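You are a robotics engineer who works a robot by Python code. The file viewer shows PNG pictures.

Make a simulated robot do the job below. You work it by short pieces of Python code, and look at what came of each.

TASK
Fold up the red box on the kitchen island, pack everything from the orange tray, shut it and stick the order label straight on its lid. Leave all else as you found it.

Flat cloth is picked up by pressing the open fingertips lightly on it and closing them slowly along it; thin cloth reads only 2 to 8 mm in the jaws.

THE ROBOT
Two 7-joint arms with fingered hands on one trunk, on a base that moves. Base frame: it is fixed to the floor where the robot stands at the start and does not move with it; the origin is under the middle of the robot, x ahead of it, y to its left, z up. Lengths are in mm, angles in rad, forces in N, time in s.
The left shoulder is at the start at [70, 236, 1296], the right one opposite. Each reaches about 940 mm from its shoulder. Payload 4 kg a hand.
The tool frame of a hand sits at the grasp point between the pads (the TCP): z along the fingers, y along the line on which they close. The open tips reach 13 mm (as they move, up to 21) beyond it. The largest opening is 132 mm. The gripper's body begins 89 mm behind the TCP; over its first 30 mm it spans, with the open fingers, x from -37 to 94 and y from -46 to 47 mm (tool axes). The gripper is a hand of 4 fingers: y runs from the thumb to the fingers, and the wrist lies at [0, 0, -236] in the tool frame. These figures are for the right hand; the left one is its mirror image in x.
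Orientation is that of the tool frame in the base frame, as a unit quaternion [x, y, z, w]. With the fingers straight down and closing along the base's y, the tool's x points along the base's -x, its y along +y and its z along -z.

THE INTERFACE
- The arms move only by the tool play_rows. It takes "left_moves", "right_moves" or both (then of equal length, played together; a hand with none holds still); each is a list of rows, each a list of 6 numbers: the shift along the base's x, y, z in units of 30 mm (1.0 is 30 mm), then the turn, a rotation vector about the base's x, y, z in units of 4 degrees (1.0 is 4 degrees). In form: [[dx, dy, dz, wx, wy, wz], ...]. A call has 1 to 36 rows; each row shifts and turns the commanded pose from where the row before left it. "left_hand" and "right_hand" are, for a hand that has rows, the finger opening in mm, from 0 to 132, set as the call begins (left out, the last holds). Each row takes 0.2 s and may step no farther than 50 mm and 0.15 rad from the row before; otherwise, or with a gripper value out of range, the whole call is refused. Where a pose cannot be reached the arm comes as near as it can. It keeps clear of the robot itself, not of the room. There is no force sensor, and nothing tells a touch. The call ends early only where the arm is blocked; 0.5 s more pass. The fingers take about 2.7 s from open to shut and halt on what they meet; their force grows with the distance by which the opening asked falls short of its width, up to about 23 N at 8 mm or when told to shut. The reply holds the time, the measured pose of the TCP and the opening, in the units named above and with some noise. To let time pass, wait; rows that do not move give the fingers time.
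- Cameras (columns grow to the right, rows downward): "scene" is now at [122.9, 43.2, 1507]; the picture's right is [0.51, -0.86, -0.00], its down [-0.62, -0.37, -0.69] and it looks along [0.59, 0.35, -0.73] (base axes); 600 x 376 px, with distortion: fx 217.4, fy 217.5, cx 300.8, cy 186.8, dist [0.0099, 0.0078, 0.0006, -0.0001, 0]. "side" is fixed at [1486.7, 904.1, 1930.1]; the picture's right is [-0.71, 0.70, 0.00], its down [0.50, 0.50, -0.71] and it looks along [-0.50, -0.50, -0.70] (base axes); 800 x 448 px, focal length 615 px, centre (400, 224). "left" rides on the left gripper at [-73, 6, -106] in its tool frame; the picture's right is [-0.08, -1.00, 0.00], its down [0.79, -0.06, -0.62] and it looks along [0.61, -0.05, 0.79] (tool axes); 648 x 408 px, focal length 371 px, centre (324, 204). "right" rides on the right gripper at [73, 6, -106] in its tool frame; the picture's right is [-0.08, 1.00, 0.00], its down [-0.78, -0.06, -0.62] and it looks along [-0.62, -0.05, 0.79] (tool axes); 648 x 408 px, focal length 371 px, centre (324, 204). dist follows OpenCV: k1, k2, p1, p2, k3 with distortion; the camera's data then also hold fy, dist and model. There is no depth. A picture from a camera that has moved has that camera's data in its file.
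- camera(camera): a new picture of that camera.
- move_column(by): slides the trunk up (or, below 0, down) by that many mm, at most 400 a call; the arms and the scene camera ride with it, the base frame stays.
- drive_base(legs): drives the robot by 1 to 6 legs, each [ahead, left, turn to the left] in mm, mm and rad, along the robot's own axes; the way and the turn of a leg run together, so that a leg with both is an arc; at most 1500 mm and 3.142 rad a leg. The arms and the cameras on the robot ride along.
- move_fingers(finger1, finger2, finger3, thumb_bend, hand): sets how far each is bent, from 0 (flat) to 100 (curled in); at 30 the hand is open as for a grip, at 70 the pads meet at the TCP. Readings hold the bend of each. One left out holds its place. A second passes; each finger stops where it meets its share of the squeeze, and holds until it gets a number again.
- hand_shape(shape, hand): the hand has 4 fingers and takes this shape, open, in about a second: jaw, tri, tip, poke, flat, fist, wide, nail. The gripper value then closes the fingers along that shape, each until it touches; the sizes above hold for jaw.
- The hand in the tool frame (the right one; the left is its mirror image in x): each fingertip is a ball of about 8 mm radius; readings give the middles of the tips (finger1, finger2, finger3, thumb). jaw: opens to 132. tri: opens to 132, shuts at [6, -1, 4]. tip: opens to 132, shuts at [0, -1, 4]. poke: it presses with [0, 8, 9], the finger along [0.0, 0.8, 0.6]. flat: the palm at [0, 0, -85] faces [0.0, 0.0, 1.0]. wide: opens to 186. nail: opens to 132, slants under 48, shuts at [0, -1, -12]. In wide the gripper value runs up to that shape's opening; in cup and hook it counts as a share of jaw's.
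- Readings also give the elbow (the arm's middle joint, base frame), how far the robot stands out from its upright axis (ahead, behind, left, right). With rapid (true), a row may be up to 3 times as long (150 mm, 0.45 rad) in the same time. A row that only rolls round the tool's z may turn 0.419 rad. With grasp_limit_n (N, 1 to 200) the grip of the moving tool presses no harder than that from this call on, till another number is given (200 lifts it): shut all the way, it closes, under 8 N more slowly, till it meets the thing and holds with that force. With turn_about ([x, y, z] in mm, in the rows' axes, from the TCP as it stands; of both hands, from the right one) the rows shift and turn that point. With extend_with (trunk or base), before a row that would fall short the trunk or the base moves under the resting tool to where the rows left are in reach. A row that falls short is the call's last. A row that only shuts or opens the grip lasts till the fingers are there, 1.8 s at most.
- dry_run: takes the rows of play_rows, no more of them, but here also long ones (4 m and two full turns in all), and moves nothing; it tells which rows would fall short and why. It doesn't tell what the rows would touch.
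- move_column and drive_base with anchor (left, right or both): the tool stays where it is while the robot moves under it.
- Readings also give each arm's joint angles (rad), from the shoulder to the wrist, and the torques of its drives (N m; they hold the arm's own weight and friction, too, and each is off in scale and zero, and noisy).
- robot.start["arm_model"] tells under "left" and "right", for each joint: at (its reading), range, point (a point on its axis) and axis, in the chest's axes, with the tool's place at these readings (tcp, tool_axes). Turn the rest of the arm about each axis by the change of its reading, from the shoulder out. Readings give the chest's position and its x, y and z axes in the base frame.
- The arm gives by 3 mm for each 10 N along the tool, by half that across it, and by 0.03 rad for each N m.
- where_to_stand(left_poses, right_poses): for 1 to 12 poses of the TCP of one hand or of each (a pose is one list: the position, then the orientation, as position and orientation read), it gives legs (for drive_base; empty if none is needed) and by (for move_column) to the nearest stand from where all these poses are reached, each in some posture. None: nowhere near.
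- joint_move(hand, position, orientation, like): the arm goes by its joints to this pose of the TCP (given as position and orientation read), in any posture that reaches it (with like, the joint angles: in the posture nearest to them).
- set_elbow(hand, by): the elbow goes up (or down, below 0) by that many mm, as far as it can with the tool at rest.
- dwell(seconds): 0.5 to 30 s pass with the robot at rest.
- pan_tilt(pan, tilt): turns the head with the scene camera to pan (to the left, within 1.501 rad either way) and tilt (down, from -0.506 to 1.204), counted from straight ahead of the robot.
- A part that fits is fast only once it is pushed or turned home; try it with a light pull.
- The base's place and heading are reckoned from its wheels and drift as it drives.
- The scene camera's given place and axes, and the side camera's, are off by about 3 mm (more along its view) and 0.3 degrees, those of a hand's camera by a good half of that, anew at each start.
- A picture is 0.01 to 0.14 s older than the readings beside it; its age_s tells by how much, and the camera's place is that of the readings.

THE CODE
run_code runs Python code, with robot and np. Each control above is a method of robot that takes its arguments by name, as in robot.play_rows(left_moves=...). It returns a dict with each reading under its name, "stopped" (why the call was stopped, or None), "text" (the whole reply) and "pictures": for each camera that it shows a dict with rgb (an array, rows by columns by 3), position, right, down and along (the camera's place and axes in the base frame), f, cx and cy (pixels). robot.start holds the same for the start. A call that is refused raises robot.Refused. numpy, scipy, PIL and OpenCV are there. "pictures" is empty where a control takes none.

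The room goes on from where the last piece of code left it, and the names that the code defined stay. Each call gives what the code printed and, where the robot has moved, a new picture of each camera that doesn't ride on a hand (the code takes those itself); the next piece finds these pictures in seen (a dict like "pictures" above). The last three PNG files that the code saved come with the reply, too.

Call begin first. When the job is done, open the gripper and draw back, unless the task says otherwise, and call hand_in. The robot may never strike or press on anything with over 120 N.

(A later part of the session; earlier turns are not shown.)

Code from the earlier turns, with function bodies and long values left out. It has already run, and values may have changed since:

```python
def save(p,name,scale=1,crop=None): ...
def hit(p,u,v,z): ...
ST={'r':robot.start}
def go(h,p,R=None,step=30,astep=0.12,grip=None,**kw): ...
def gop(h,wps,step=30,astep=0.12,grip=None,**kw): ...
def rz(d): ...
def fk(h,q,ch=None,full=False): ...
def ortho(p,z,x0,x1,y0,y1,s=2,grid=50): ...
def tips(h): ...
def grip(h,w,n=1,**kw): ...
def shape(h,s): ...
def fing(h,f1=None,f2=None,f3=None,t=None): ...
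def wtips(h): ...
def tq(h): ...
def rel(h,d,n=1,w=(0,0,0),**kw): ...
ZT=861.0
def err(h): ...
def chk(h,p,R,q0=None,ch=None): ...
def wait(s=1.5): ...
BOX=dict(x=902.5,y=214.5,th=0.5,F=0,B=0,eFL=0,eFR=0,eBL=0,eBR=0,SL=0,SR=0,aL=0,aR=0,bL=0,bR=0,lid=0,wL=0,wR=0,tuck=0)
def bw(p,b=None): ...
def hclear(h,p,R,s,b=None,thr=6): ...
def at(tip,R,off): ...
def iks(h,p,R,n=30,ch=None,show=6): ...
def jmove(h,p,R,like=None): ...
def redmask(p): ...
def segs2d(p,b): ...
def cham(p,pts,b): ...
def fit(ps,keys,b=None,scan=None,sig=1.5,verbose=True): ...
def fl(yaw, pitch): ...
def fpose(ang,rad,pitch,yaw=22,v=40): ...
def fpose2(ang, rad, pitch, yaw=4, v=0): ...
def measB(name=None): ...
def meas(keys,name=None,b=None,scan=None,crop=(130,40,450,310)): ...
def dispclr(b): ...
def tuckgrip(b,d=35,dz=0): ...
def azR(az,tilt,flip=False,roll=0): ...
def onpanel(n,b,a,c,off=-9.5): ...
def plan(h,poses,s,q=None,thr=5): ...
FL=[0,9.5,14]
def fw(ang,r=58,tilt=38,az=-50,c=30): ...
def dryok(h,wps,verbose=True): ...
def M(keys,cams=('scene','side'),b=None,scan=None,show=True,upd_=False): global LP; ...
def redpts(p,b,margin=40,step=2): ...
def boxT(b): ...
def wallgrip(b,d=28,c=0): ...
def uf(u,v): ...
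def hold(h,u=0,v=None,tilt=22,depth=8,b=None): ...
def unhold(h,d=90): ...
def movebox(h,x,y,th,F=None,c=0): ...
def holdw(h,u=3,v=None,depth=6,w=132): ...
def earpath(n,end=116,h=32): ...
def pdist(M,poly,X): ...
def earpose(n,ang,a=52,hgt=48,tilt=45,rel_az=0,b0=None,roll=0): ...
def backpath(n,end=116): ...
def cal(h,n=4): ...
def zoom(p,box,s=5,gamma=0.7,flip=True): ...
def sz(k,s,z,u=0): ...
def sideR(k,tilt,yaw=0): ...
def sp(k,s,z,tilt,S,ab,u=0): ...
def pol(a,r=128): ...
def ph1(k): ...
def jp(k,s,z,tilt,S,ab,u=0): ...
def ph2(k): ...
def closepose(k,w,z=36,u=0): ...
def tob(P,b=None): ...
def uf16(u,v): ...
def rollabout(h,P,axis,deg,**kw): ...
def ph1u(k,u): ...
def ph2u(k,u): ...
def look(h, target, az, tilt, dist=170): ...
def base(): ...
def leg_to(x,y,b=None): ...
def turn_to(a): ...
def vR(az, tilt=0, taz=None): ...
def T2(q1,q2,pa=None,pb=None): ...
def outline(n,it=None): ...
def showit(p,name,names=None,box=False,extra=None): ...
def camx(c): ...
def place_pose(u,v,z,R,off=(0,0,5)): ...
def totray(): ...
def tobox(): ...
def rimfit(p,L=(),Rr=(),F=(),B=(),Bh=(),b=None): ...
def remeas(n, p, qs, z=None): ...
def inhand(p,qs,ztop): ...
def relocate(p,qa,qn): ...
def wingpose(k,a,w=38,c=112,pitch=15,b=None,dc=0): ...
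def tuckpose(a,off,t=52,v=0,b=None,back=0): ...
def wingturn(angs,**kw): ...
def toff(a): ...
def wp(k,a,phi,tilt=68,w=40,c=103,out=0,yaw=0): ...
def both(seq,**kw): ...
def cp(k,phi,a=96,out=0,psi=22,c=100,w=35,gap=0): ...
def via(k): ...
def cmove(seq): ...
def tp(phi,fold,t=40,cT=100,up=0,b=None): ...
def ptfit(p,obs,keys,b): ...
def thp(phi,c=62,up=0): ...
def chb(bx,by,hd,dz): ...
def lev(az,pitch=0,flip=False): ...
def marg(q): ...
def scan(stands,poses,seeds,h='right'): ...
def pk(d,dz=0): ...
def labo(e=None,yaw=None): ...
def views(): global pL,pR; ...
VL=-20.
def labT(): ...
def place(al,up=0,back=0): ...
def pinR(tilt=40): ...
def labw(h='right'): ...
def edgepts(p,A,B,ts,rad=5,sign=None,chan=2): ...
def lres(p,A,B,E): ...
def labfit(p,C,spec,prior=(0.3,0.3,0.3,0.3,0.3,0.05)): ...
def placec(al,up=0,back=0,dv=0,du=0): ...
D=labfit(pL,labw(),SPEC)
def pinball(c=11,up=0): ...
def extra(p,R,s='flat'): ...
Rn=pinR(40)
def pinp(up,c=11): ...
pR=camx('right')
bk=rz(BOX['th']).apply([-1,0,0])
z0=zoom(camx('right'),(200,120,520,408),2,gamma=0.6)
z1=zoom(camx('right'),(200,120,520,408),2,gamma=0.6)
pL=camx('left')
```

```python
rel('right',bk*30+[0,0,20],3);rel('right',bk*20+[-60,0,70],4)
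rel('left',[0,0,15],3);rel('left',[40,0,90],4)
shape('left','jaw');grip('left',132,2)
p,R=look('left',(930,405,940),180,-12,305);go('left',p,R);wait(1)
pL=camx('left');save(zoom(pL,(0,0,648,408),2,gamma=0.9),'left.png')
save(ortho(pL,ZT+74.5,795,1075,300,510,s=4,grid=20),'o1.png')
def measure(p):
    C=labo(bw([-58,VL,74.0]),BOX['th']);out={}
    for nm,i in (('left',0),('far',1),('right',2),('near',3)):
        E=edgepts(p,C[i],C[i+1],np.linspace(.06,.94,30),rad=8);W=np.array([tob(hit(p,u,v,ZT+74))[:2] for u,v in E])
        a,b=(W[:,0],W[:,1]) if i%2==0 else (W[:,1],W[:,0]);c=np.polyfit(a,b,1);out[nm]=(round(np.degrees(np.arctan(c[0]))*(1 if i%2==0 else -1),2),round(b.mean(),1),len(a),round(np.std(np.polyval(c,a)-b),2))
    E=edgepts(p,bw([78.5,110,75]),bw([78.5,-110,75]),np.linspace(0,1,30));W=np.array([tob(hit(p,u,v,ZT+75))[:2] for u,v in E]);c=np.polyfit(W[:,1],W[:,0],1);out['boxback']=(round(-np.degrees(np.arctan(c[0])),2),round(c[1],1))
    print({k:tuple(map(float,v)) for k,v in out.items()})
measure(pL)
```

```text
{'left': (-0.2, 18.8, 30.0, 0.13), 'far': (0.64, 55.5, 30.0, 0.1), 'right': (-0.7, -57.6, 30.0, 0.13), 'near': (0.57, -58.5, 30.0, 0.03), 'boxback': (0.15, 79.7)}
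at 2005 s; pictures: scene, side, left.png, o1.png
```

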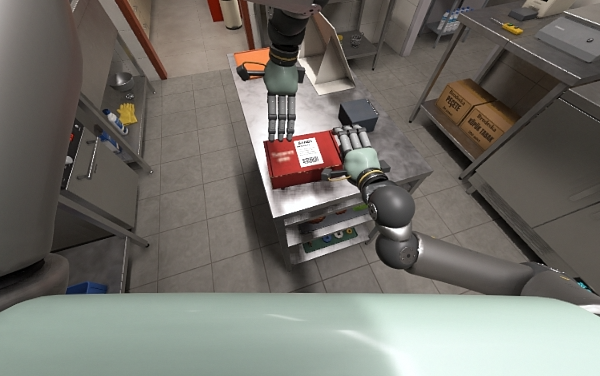

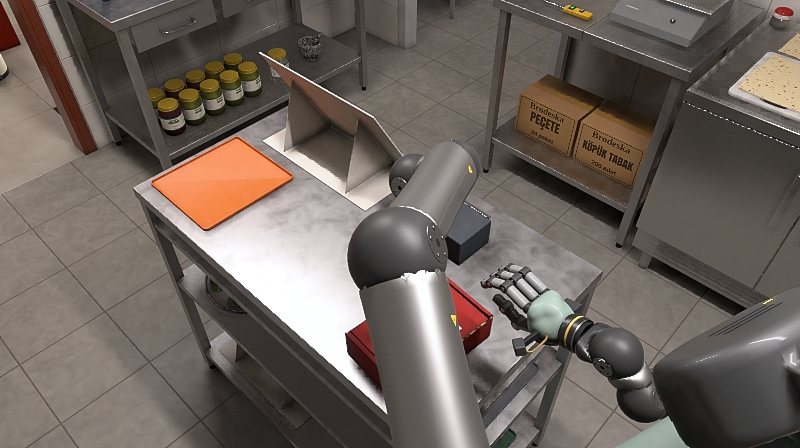

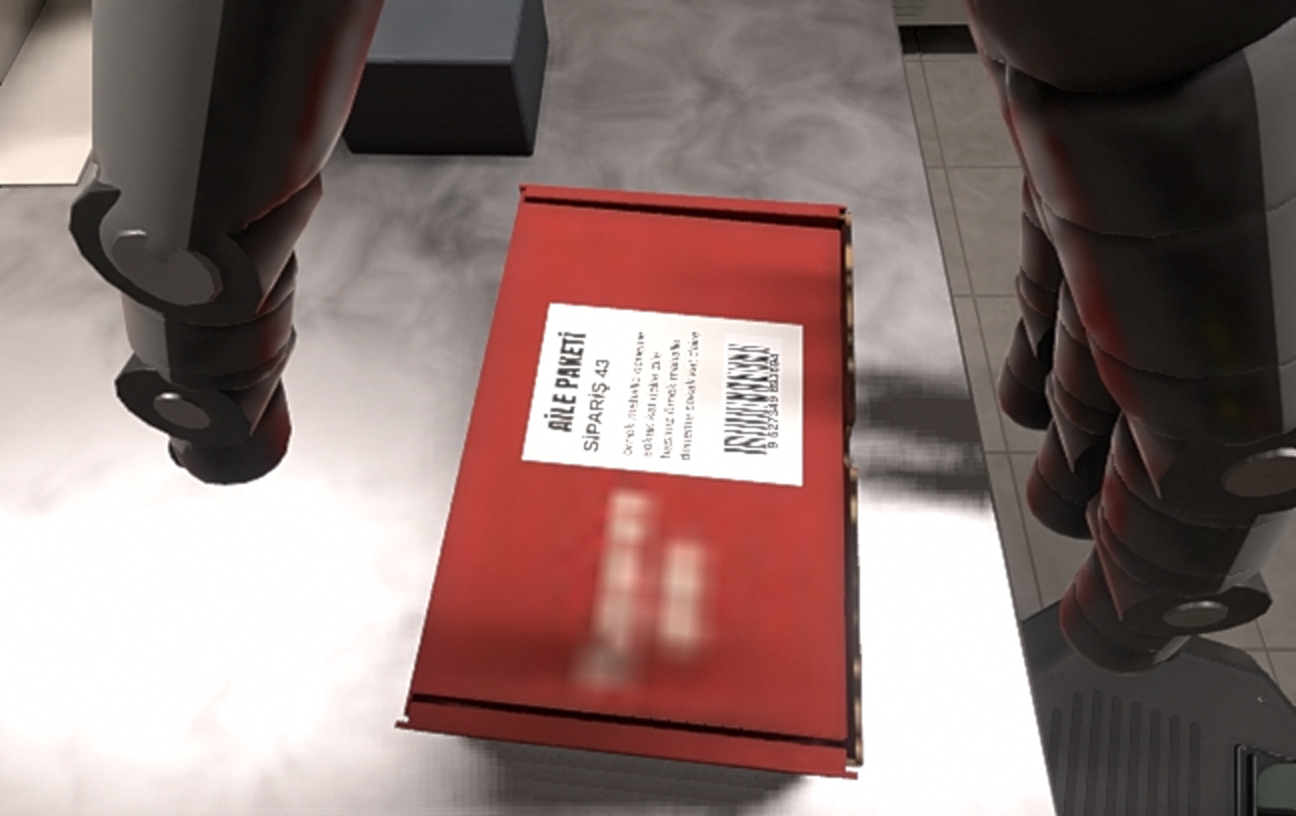

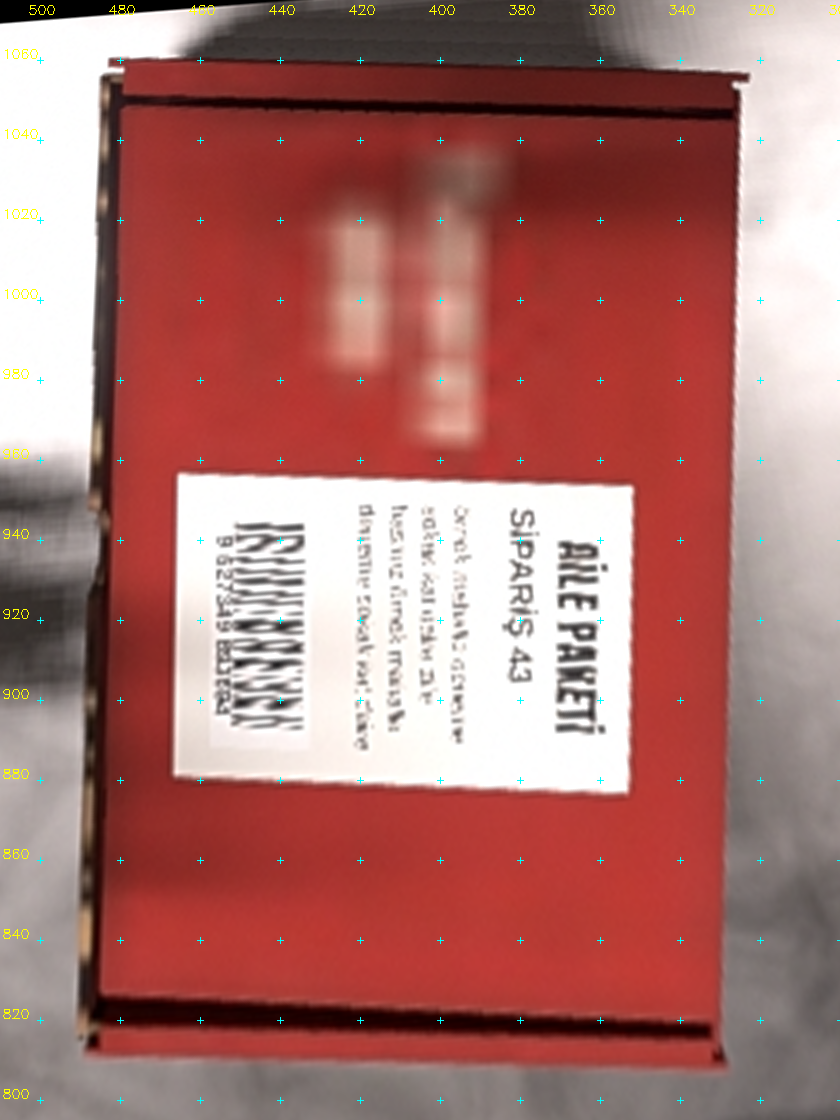

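```python
go('left',np.array([1020,380,1090.]),vR(90+35));shape('left','flat')
Rq=pinR(25)
def prs(u,v,z): return at(bw([u,v,z+8]),Rq,FL)
go('left',prs(21.5,VL,150)+[30,0,0],Rq);wait(2)
print(np.round(tips('left'),1));print(hclear('left',prs(21.5,VL,73),Rq,'flat',thr=12));chk('left',prs(-24.5,-47,73),Rq)
def lever():
    P,T,pts,axs=fk('left',ST['r']['left_joint angles'],None,True);return np.array([np.cross(a,P-p)[2] for p,a in zip(pts,axs)])
def tqa(n=2):
    o=[np.array(ST['r']['left_torques'] if 'left_torques' in ST['r'] else tq('left'),float)]
    for i in range(n-1): wait(0.5);o.append(np.array(tq('left'),float))
    return np.mean(o,0)
def press(u,v,F=8,zmin=62,hold=1.5,up=90,verbose=False):
    go('left',prs(u,v,up),Rq,step=12);go('left',prs(u,v,76),Rq,step=5);t0=tqa(3);J=lever();w=np.array([1,0.5,1,0.5,1,0,0.])
    z=74
    while True:
        go('left',prs(u,v,z),Rq,step=2);t=tqa(2);f=-((t-t0)*w)@J/((J*w)@J)*1000
        if verbose: print(z,round(f,1),[tob(x)[2] for x in wtips('left')],err('left')[:3])
        if f>F or z<=zmin: break
        z-=1.5 if f<F-4 else 1
    wait(hold);print('pressed',u,v,'z',z,'F',round(f,1),[tob(x).tolist() for x in wtips('left')[[0,2]]])
    return f
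press(21.5,VL,verbose=True)
pL=camx('left');save(zoom(pL,(0,0,648,408),2,gamma=0.9),'left.png')
pR=camx('right');save(zoom(pR,(0,0,648,408),2,gamma=0.9),'right.png')
```

```text
[[-23.3   9.2  13.7]
 [ -1.   35.7  17.1]
 [ 23.    9.1  14.1]
 [ -0.4  24.1  -0.6]]
lid:f12:8 lid:f1tip:1 lid:f2tip:10 lid:f32:8 lid:f3tip:1
left [904.2 432.6 953.4] e 0.0 0.0 q [1.62, 0.31, -1.82, 1.44, -0.91, 0.16, 1.41] elb [1296.4  528.8 1299.4] clear sign/table (423, 144)
74 -0.1 [np.float64(86.8), np.float64(96.4), np.float64(86.3), np.float64(107.0)] [ 1.  -1.6  1.9]
72.5 0.4 [np.float64(86.1), np.float64(95.7), np.float64(85.6), np.float64(106.3)] [-0.4 -2.   2.7]
71.0 0.3 [np.float64(84.5), np.float64(94.1), np.float64(84.0), np.float64(103.8)] [ 0.5 -0.9  2.6]
69.5 1.2 [np.float64(82.6), np.float64(92.3), np.float64(83.8), np.float64(102.0)] [ 0.7 -1.   2.3]
68.0 2.5 [np.float64(81.1), np.float64(90.8), np.float64(79.9), np.float64(100.4)] [ 0.5 -1.7  2.2]
66.5 5.2 [np.float64(80.6), np.float64(90.6), np.float64(81.0), np.float64(100.1)] [-0.4 -1.7  3.3]
65.5 6.6 [np.float64(80.7), np.float64(90.7), np.float64(81.2), np.float64(101.1)] [-0.4 -1.6  4.4]
64.5 7.5 [np.float64(80.6), np.float64(91.2), np.float64(80.2), np.float64(101.1)] [-0.4 -1.7  5.3]
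63.5 7.5 [np.float64(80.4), np.float64(90.7), np.float64(80.8), np.float64(101.2)] [-0.7 -1.7  6.1]
62.5 9.0 [np.float64(79.7), np.float64(90.3), np.float64(79.7), np.float64(101.3)] [-0.7 -1.8  7.2]
pressed 21.5 -20.0 z 62.5 F 9.0 [[-0.8, -20.7, 79.7], [45.9, -20.5, 79.7]]
at 2030 s; pictures: scene, side, left.png, right.png
```

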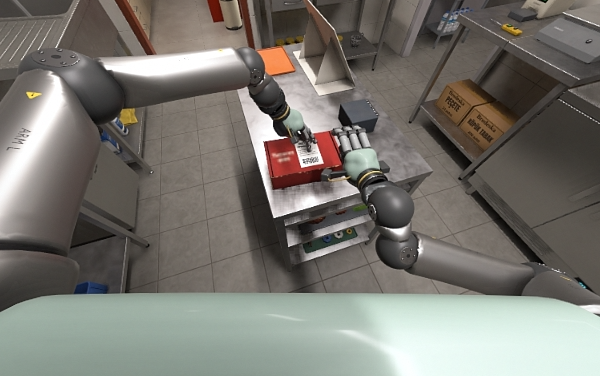

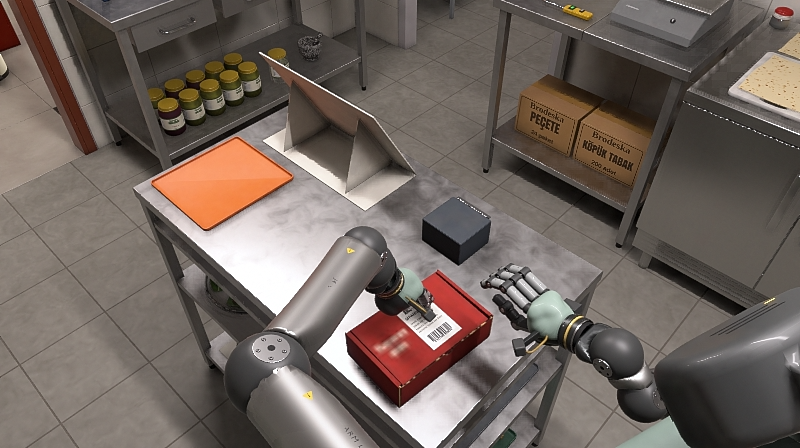

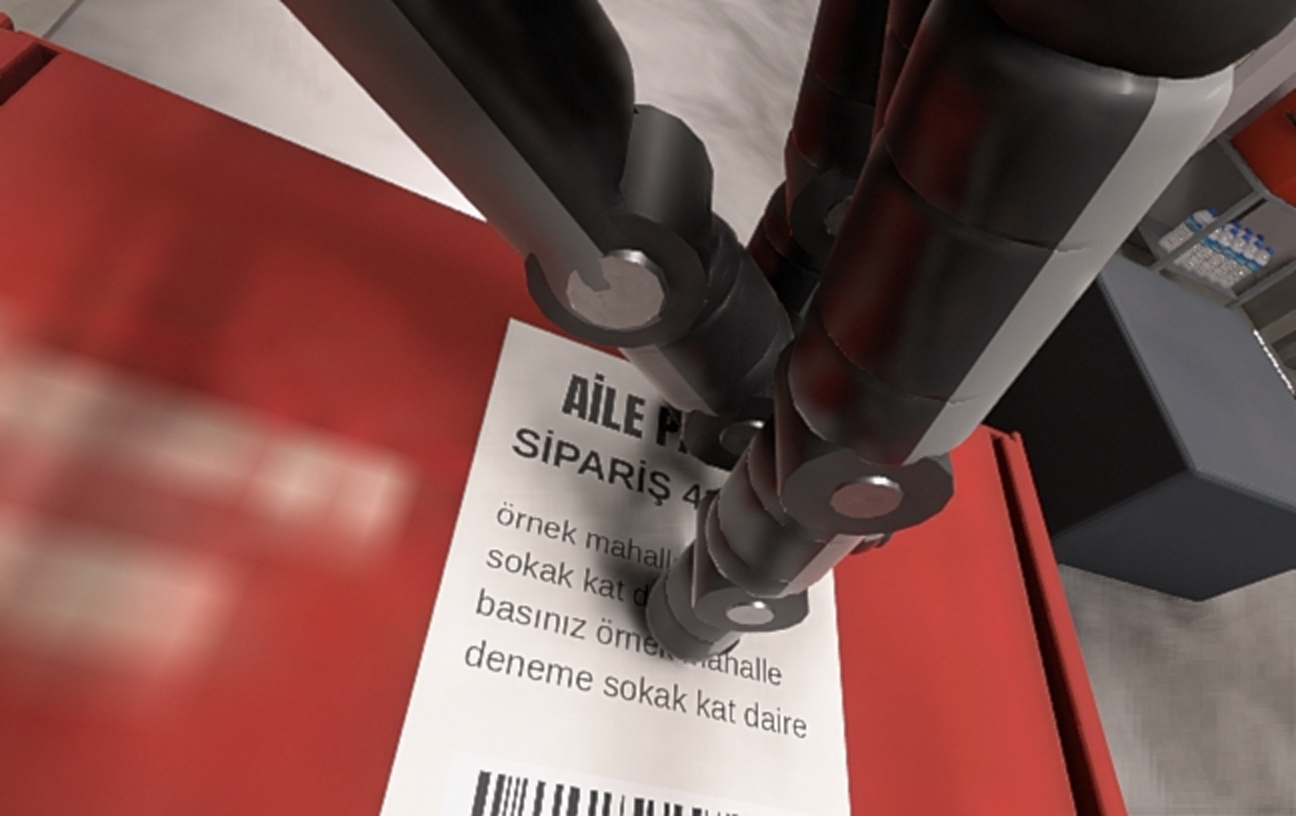

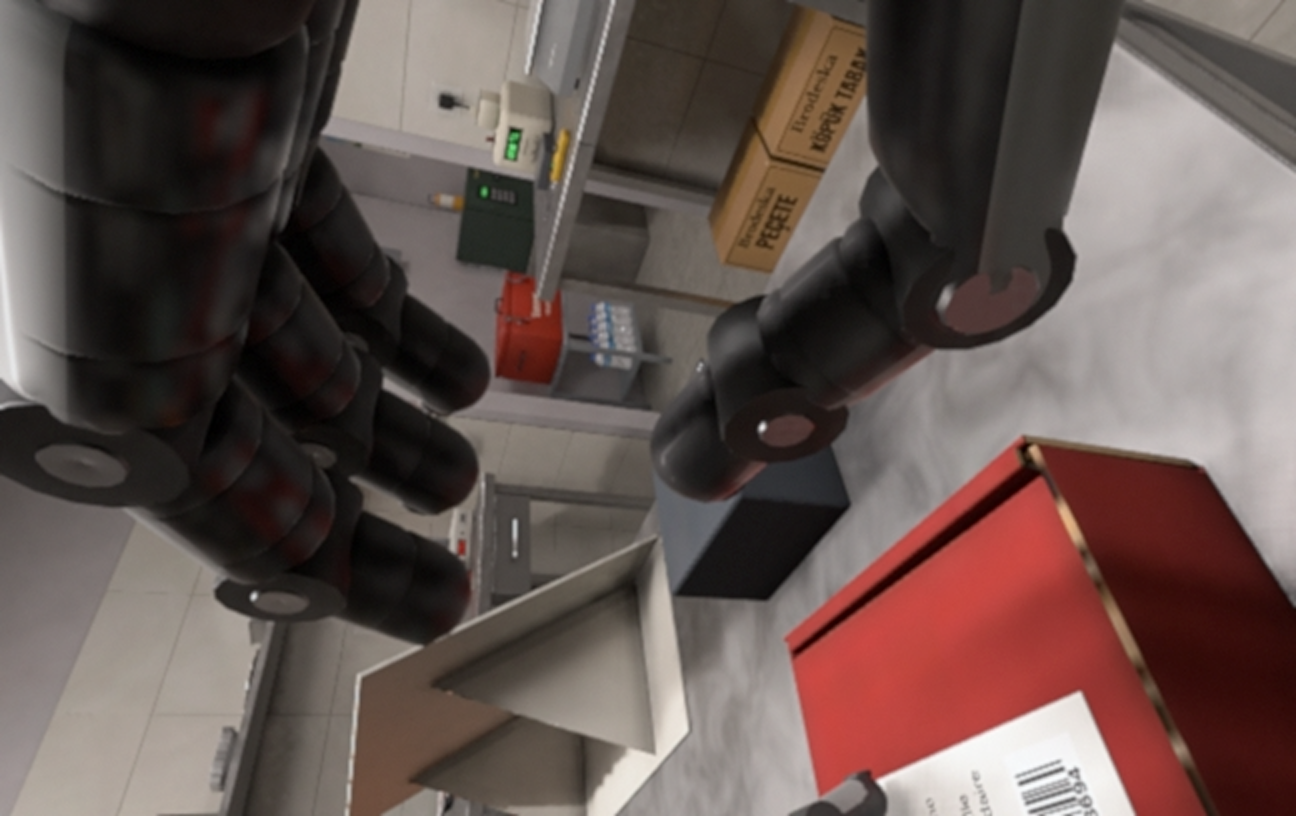

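```python
press(-24.5,VL,F=7,zmin=61,verbose=True)
pR=camx('right');save(zoom(pR,(330,200,648,408),4,gamma=0.8),'z1.png')
go('left',prs(-24.5,VL,92),Rq,step=8)
pR=camx('right');save(zoom(pR,(330,200,648,408),4,gamma=0.8),'z2.png')
```

```text
74 -0.1 [np.float64(86.9), np.float64(97.0), np.float64(86.6), np.float64(108.2)] [ 0.6 -1.2  2.8]
72.5 -0.1 [np.float64(85.4), np.float64(95.5), np.float64(85.1), np.float64(106.7)] [ 0.3 -1.1  2.8]
71.0 -0.3 [np.float64(82.9), np.float64(93.0), np.float64(82.6), np.float64(104.2)] [-1.  -1.2  1.8]
69.5 0.1 [np.float64(81.2), np.float64(91.3), np.float64(80.9), np.float64(102.5)] [-0.6 -0.   1.6]
68.0 0.3 [np.float64(79.8), np.float64(89.9), np.float64(79.5), np.float64(101.1)] [-0.3 -0.3  1.7]
66.5 1.2 [np.float64(79.4), np.float64(89.6), np.float64(79.2), np.float64(100.8)] [-0.6 -0.3  2.9]
65.0 3.6 [np.float64(79.0), np.float64(89.3), np.float64(78.6), np.float64(100.5)] [-0.4 -0.9  4. ]
64.0 5.1 [np.float64(78.9), np.float64(89.4), np.float64(79.8), np.float64(100.4)] [-0.6 -0.9  4.9]
63.0 6.5 [np.float64(78.7), np.float64(89.3), np.float64(79.6), np.float64(100.3)] [-0.7 -0.9  5.7]
62.0 8.1 [np.float64(78.8), np.float64(89.4), np.float64(79.8), np.float64(100.4)] [-0.4 -1.4  6.8]
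pressed -24.5 -20.0 z 62.0 F 8.1 [[-46.7, -21.1, 80.3], [-0.3, -23.0, 81.4]]
at 2049 s; pictures: scene, side, z1.png, z2.png
```

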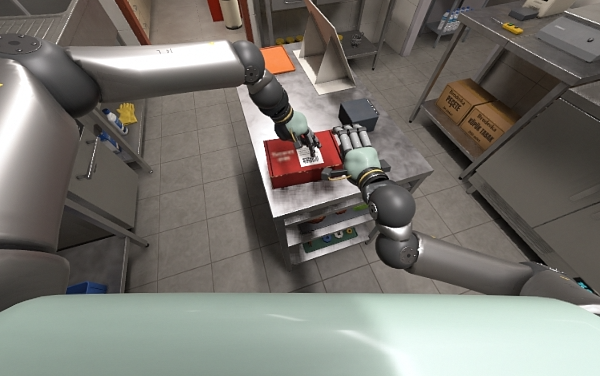

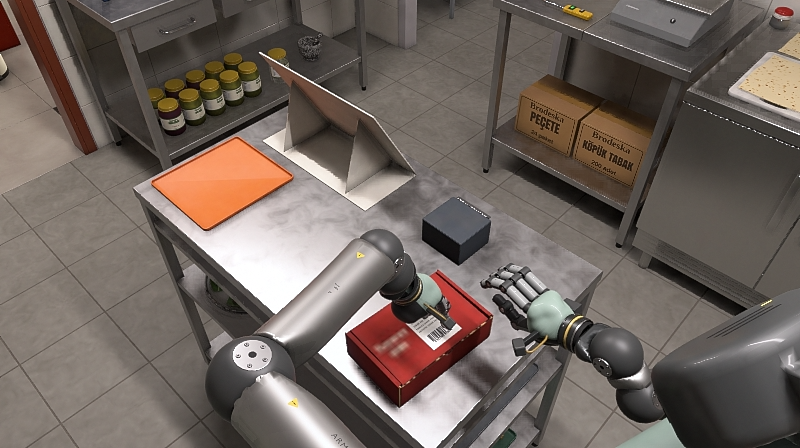

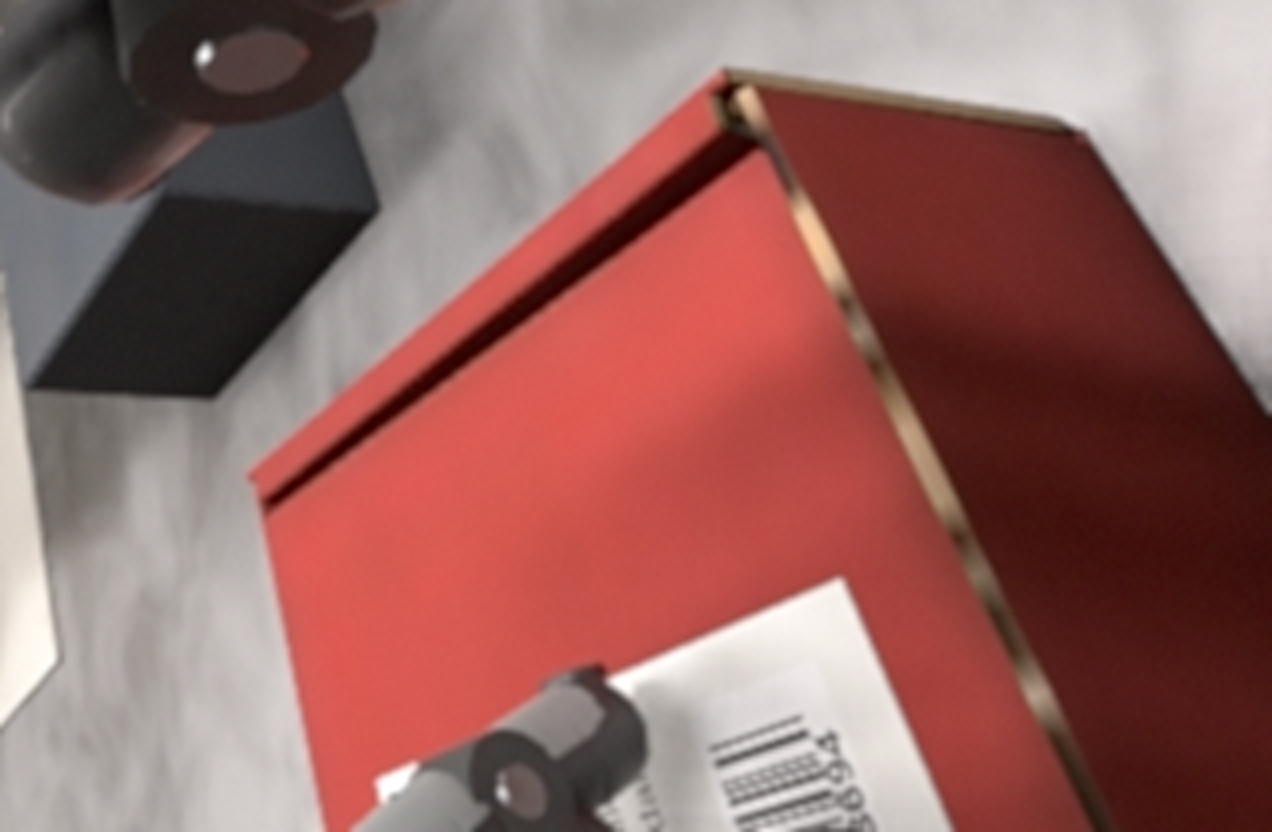

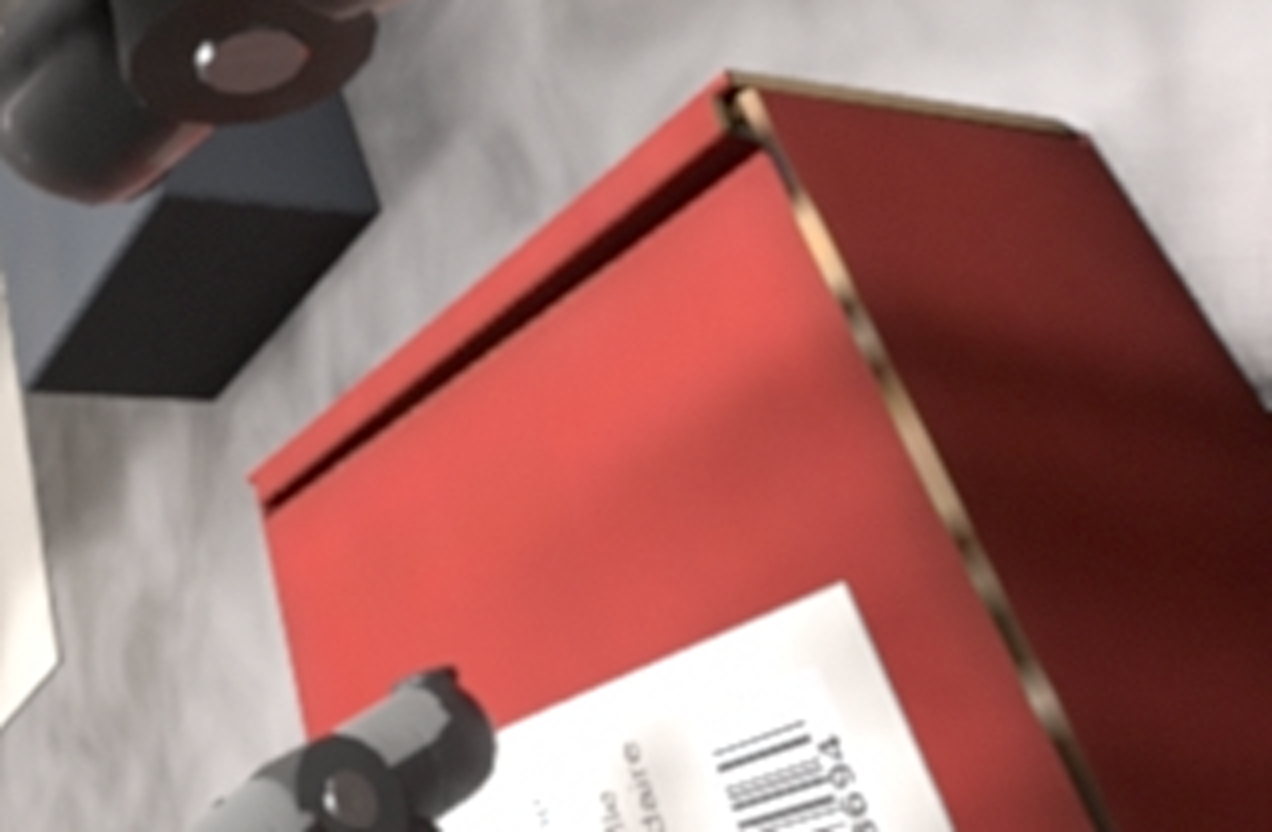

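```python
def dab(u,v,z=62.5,hold=1.5):
    go('left',prs(u,v,86),Rq,step=12);t0=np.array(tq('left'));J=lever();w=np.array([1,0.5,1,0.5,1,0,0.])
    gop('left',[(prs(u,v,72),Rq)],step=5);go('left',prs(u,v,z),Rq,step=2);wait(hold)
    f=-((np.array(tq('left'))-t0)*w)@J/((J*w)@J)*1000;print(u,v,round(f,1),[tob(x).tolist() for x in wtips('left')[[0,2]]])
    go('left',prs(u,v,86),Rq,step=8)
for u,v,z in [(-24.5,8,62),(-1.5,8,62.5),(21.5,8,63),(21.5,-46,63),(-1.5,-46,62.5),(-24.5,-46,62),(-1.5,VL,62.5)]: dab(u,v,z)
pL=camx('left');save(zoom(pL,(0,0,648,408),2,gamma=0.9),'left.png')
```

```text
-24.5 8 9.0 [[-46.2, 9.4, 80.6], [-1.3, 8.3, 79.9]]
-1.5 8 8.5 [[-21.8, 7.5, 81.0], [23.9, 6.7, 81.6]]
21.5 8 10.7 [[0.6, 4.9, 81.1], [46.1, 5.8, 81.2]]
21.5 -46 7.8 [[-0.4, -47.1, 81.7], [45.8, -45.7, 81.6]]
-1.5 -46 10.8 [[-24.9, -47.0, 79.8], [21.3, -45.5, 79.8]]
-24.5 -46 6.7 [[-47.5, -47.5, 78.9], [-1.3, -46.0, 78.8]]
-1.5 -20.0 9.3 [[-23.0, -20.8, 79.7], [23.5, -19.6, 80.5]]
at 2093 s; pictures: scene, side, left.png
```

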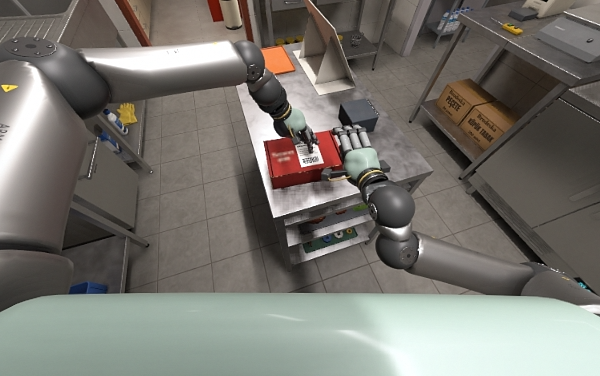

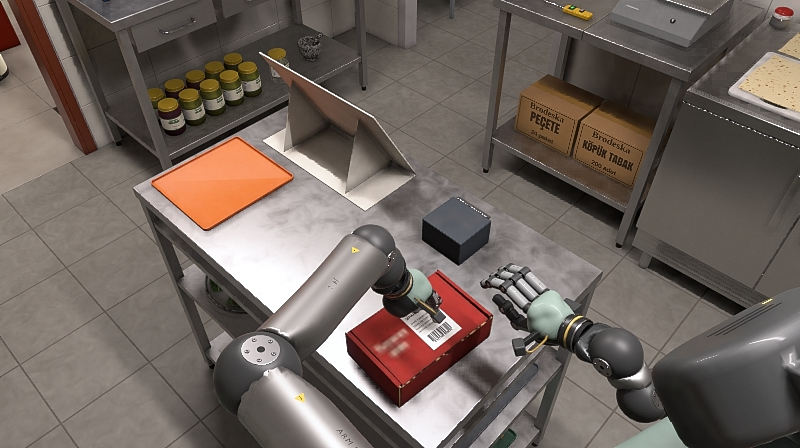

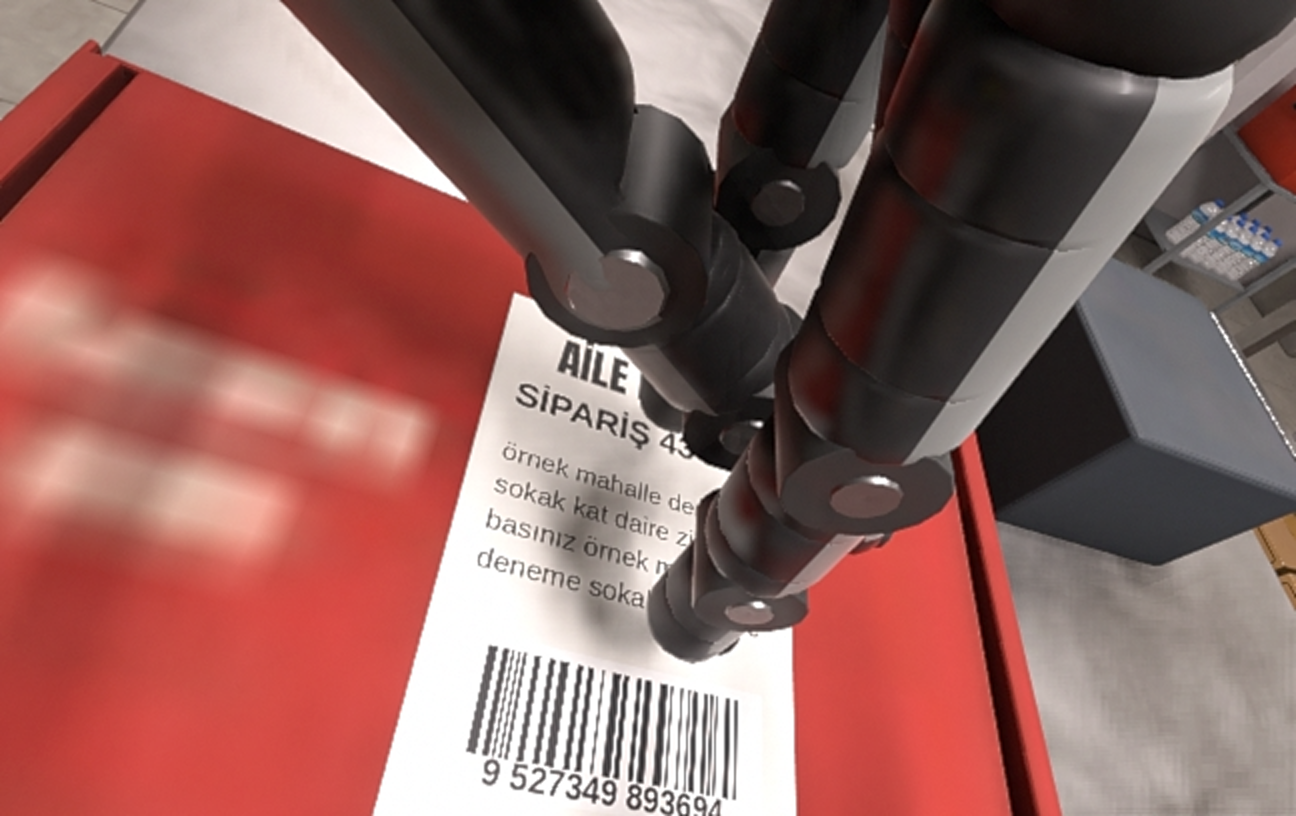

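```python
wait(1.5);pR0=camx('right')
go('left',prs(-5,VL,76),Rq,step=5);t0=tqa(3);J=lever();w=np.array([1,0.5,1,0.5,1,0,0.])
go('left',prs(-5,VL,67),Rq,step=2);t=tqa(3);print('F',-((t-t0)*w)@J/((J*w)@J)*1000,[tob(x).tolist() for x in wtips('left')[[0,2]]])
pLa=camx('left')
go('left',prs(4,VL,67),Rq,step=1.5);t=tqa(2);print(np.round(t-t0,1),[tob(x).tolist() for x in wtips('left')[[0,2]]],err('left'))
pLb=camx('left')
go('left',prs(4,VL,88),Rq,step=5);wait(0.5);pR1=camx('right')
save(np.hstack([zoom(x,(420,200,648,408),4,gamma=0.8) for x in (pR0,pR1)]),'z1.png')
save(np.hstack([zoom(x,(170,130,470,408),3,gamma=0.8) for x in (pLa,pLb)]),'z2.png')
save(np.dstack([zoom(pR0,(420,200,648,408),5,gamma=0.8)[...,1],zoom(pR1,(420,200,648,408),5,gamma=0.8)[...,1],zoom(pR1,(420,200,648,408),5,gamma=0.8)[...,1]]),'z3.png')
```

```text
F 2.5841177930271133 [[-27.6, -19.1, 80.4], [18.9, -21.8, 80.2]]
[-2.   1.2 -2.4 -0.7 -0.6 -0.6  0.1] [[-20.5, -19.1, 81.1], [26.0, -19.3, 81.7]] [ 0.2  1.3  3.3  0.1  0.2 -0.1]
at 2103 s; pictures: scene, side, z1.png, z2.png, z3.png
```

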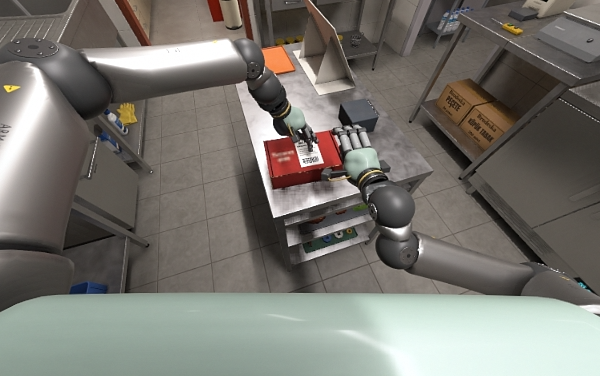

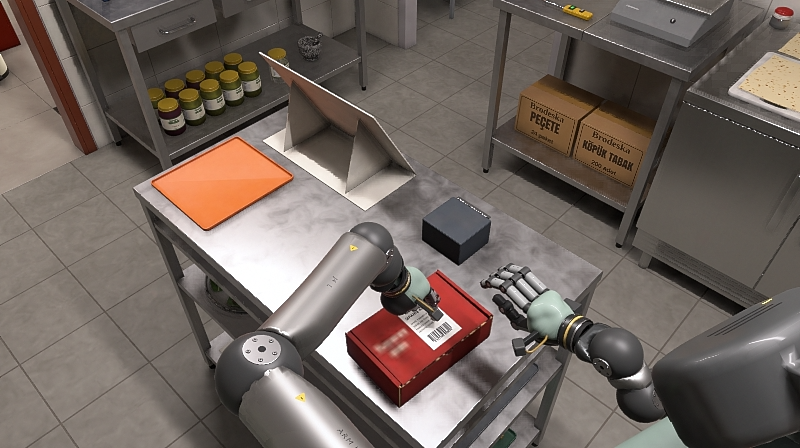

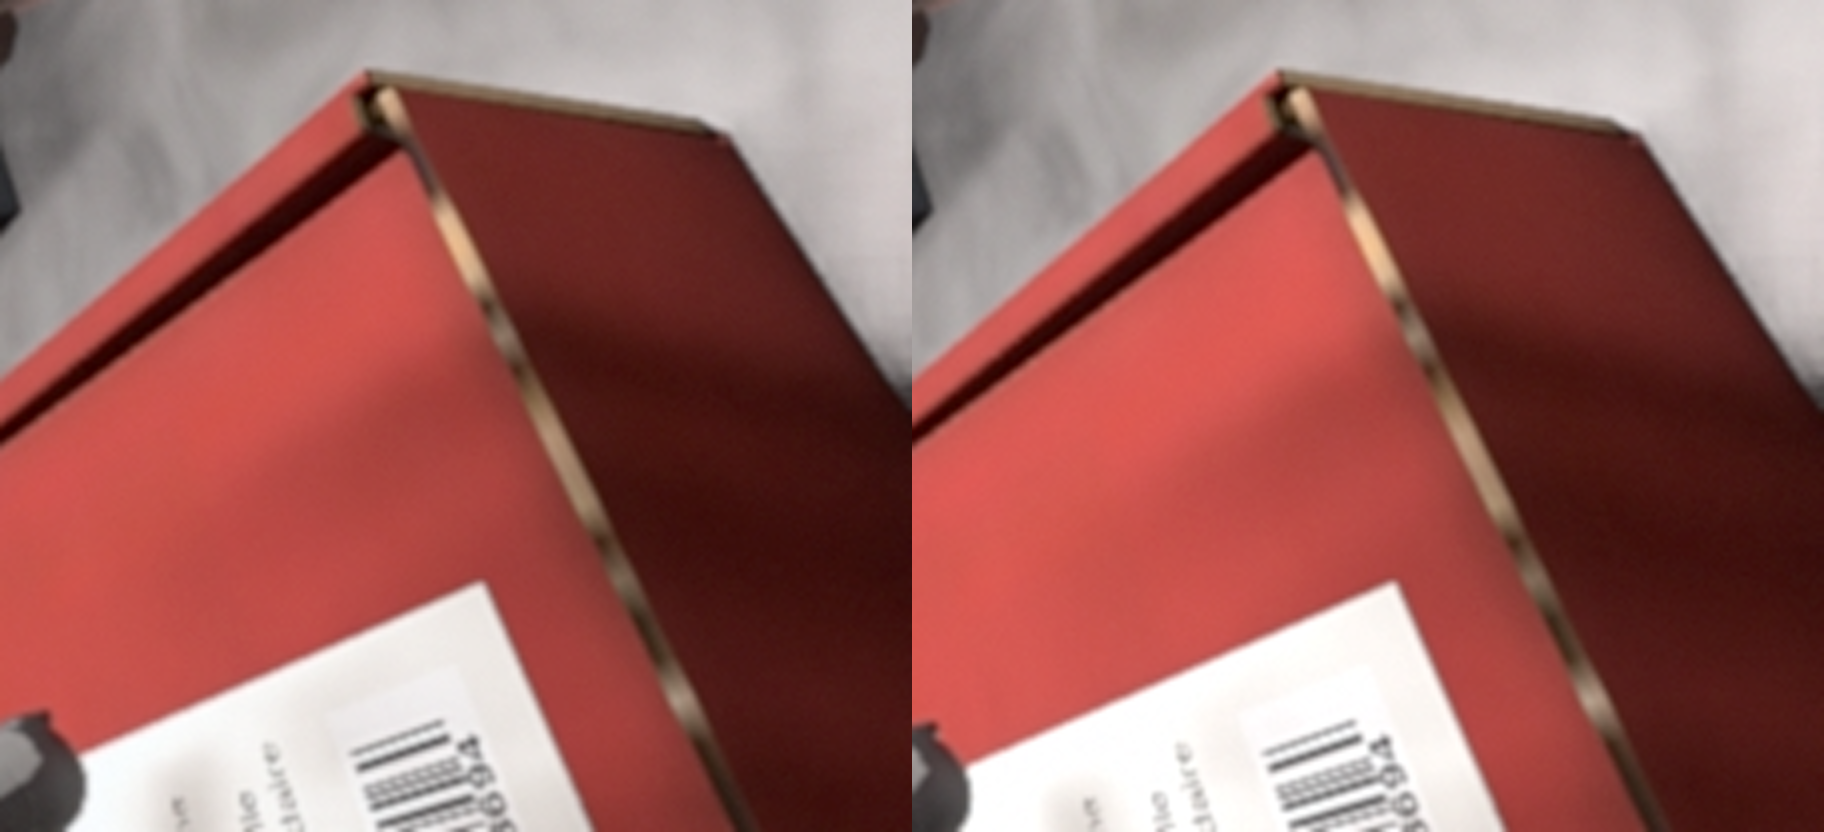

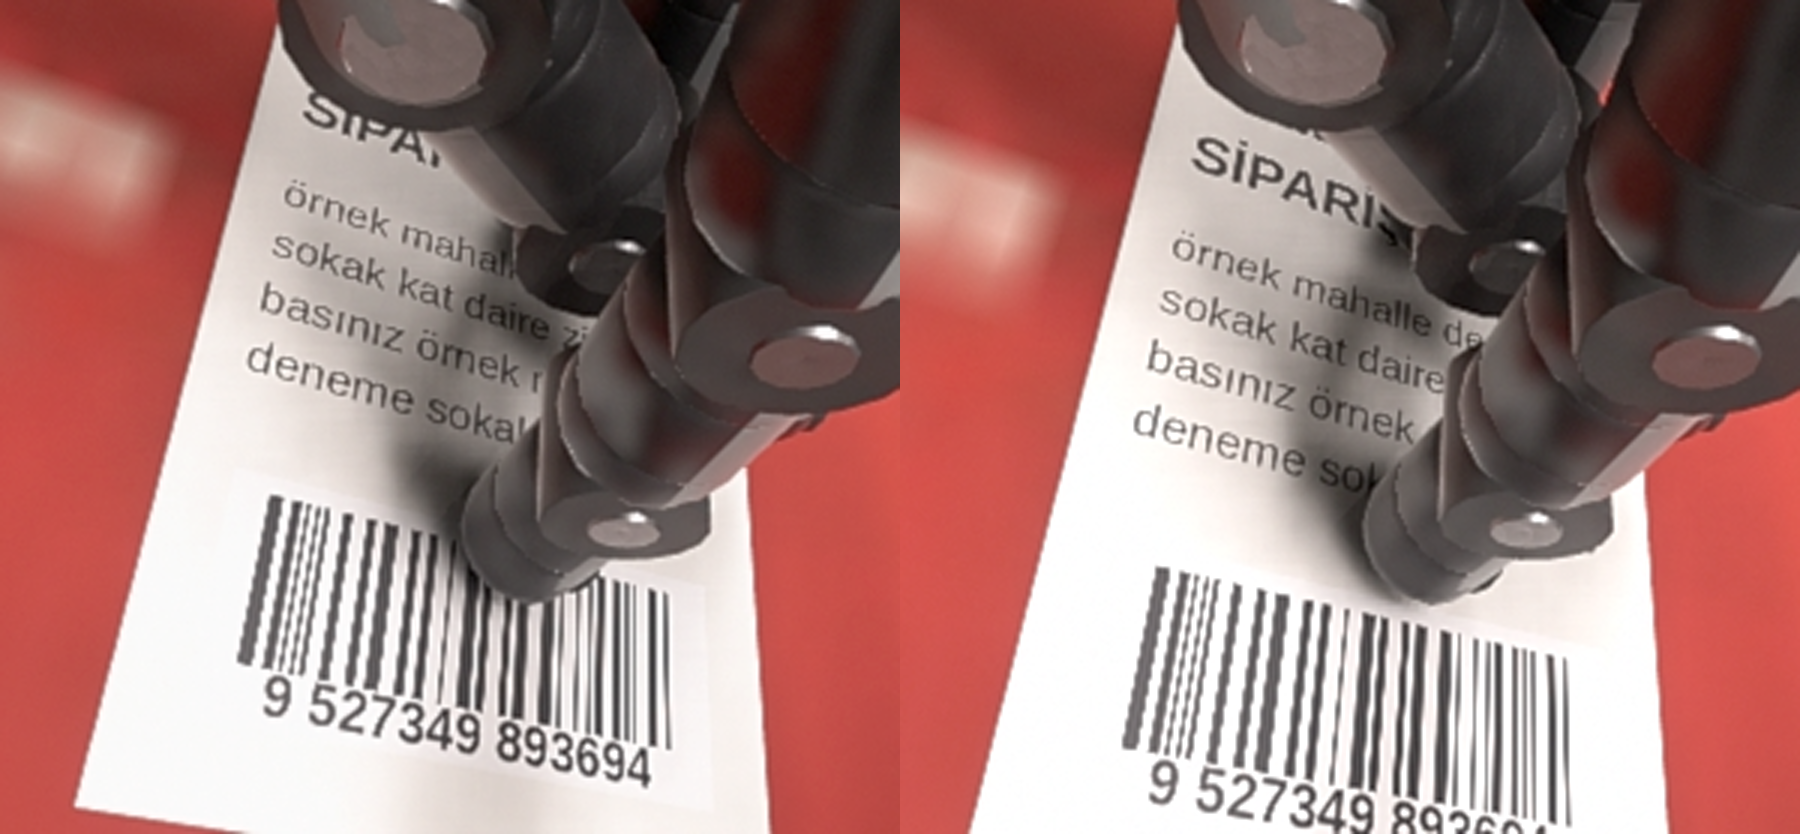

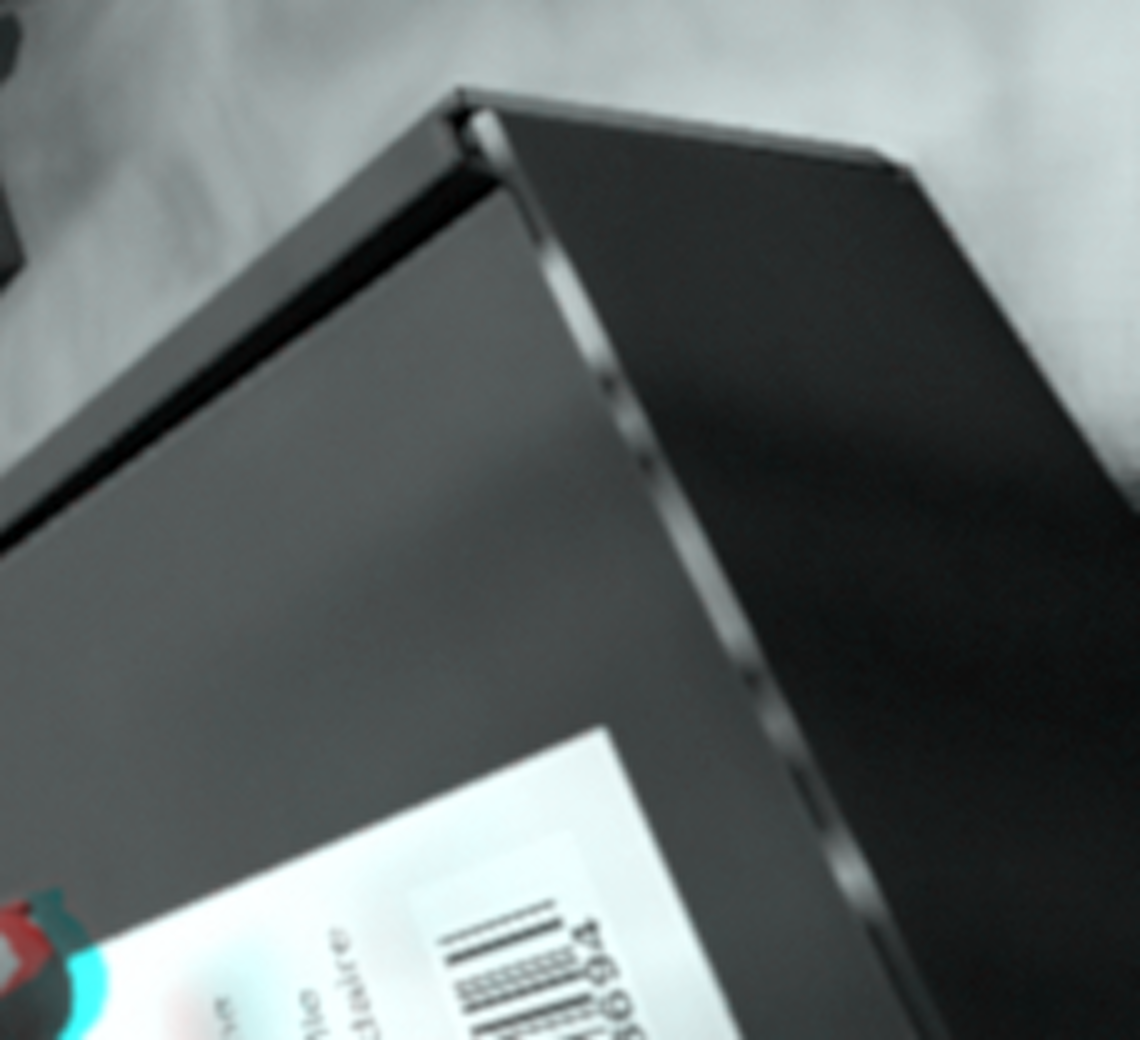

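```python
for v in (VL,6,-45):
    go('left',prs(-27,v,86),Rq,step=12);go('left',prs(-27,v,72),Rq,step=5);go('left',prs(-27,v,65.5),Rq,step=2)
    go('left',prs(25,v,66.5),Rq,step=4);print(v,tq('left'),[tob(x).tolist() for x in wtips('left')[[0,2]]])
    go('left',prs(25,v,88),Rq,step=6)
rel('left',[40,0,90],4)
shape('left','jaw');grip('left',132,2)
p,R=look('left',(930,405,940),180,-12,305);go('left',p,R);wait(1)
pL=camx('left');save(zoom(pL,(0,0,648,408),2,gamma=0.9),'left.png')
save(ortho(pL,ZT+74.5,795,1075,300,510,s=4,grid=20),'o1.png');measure(pL)
```

```text
-20.0 [21.2  1.   6.8 -1.6  0.1 -1.   0.1] [[1.2, -20.2, 82.5], [47.1, -20.5, 82.8]]
6 [21.8  0.3  8.1 -1.1  0.3 -0.7  0.1] [[-0.0, 6.3, 81.0], [46.0, 4.3, 81.1]]
-45 [21.7  0.   7.1 -1.7  0.3 -0.7  0.1] [[0.8, -43.7, 82.3], [47.6, -43.3, 81.6]]
{'left': (-0.22, 19.0, 30.0, 0.12), 'far': (0.57, 55.2, 30.0, 0.11), 'right': (-0.78, -57.3, 30.0, 0.13), 'near': (0.29, -58.8, 30.0, 0.07), 'boxback': (0.15, 79.4)}
at 2137 s; pictures: scene, side, left.png, o1.png
```

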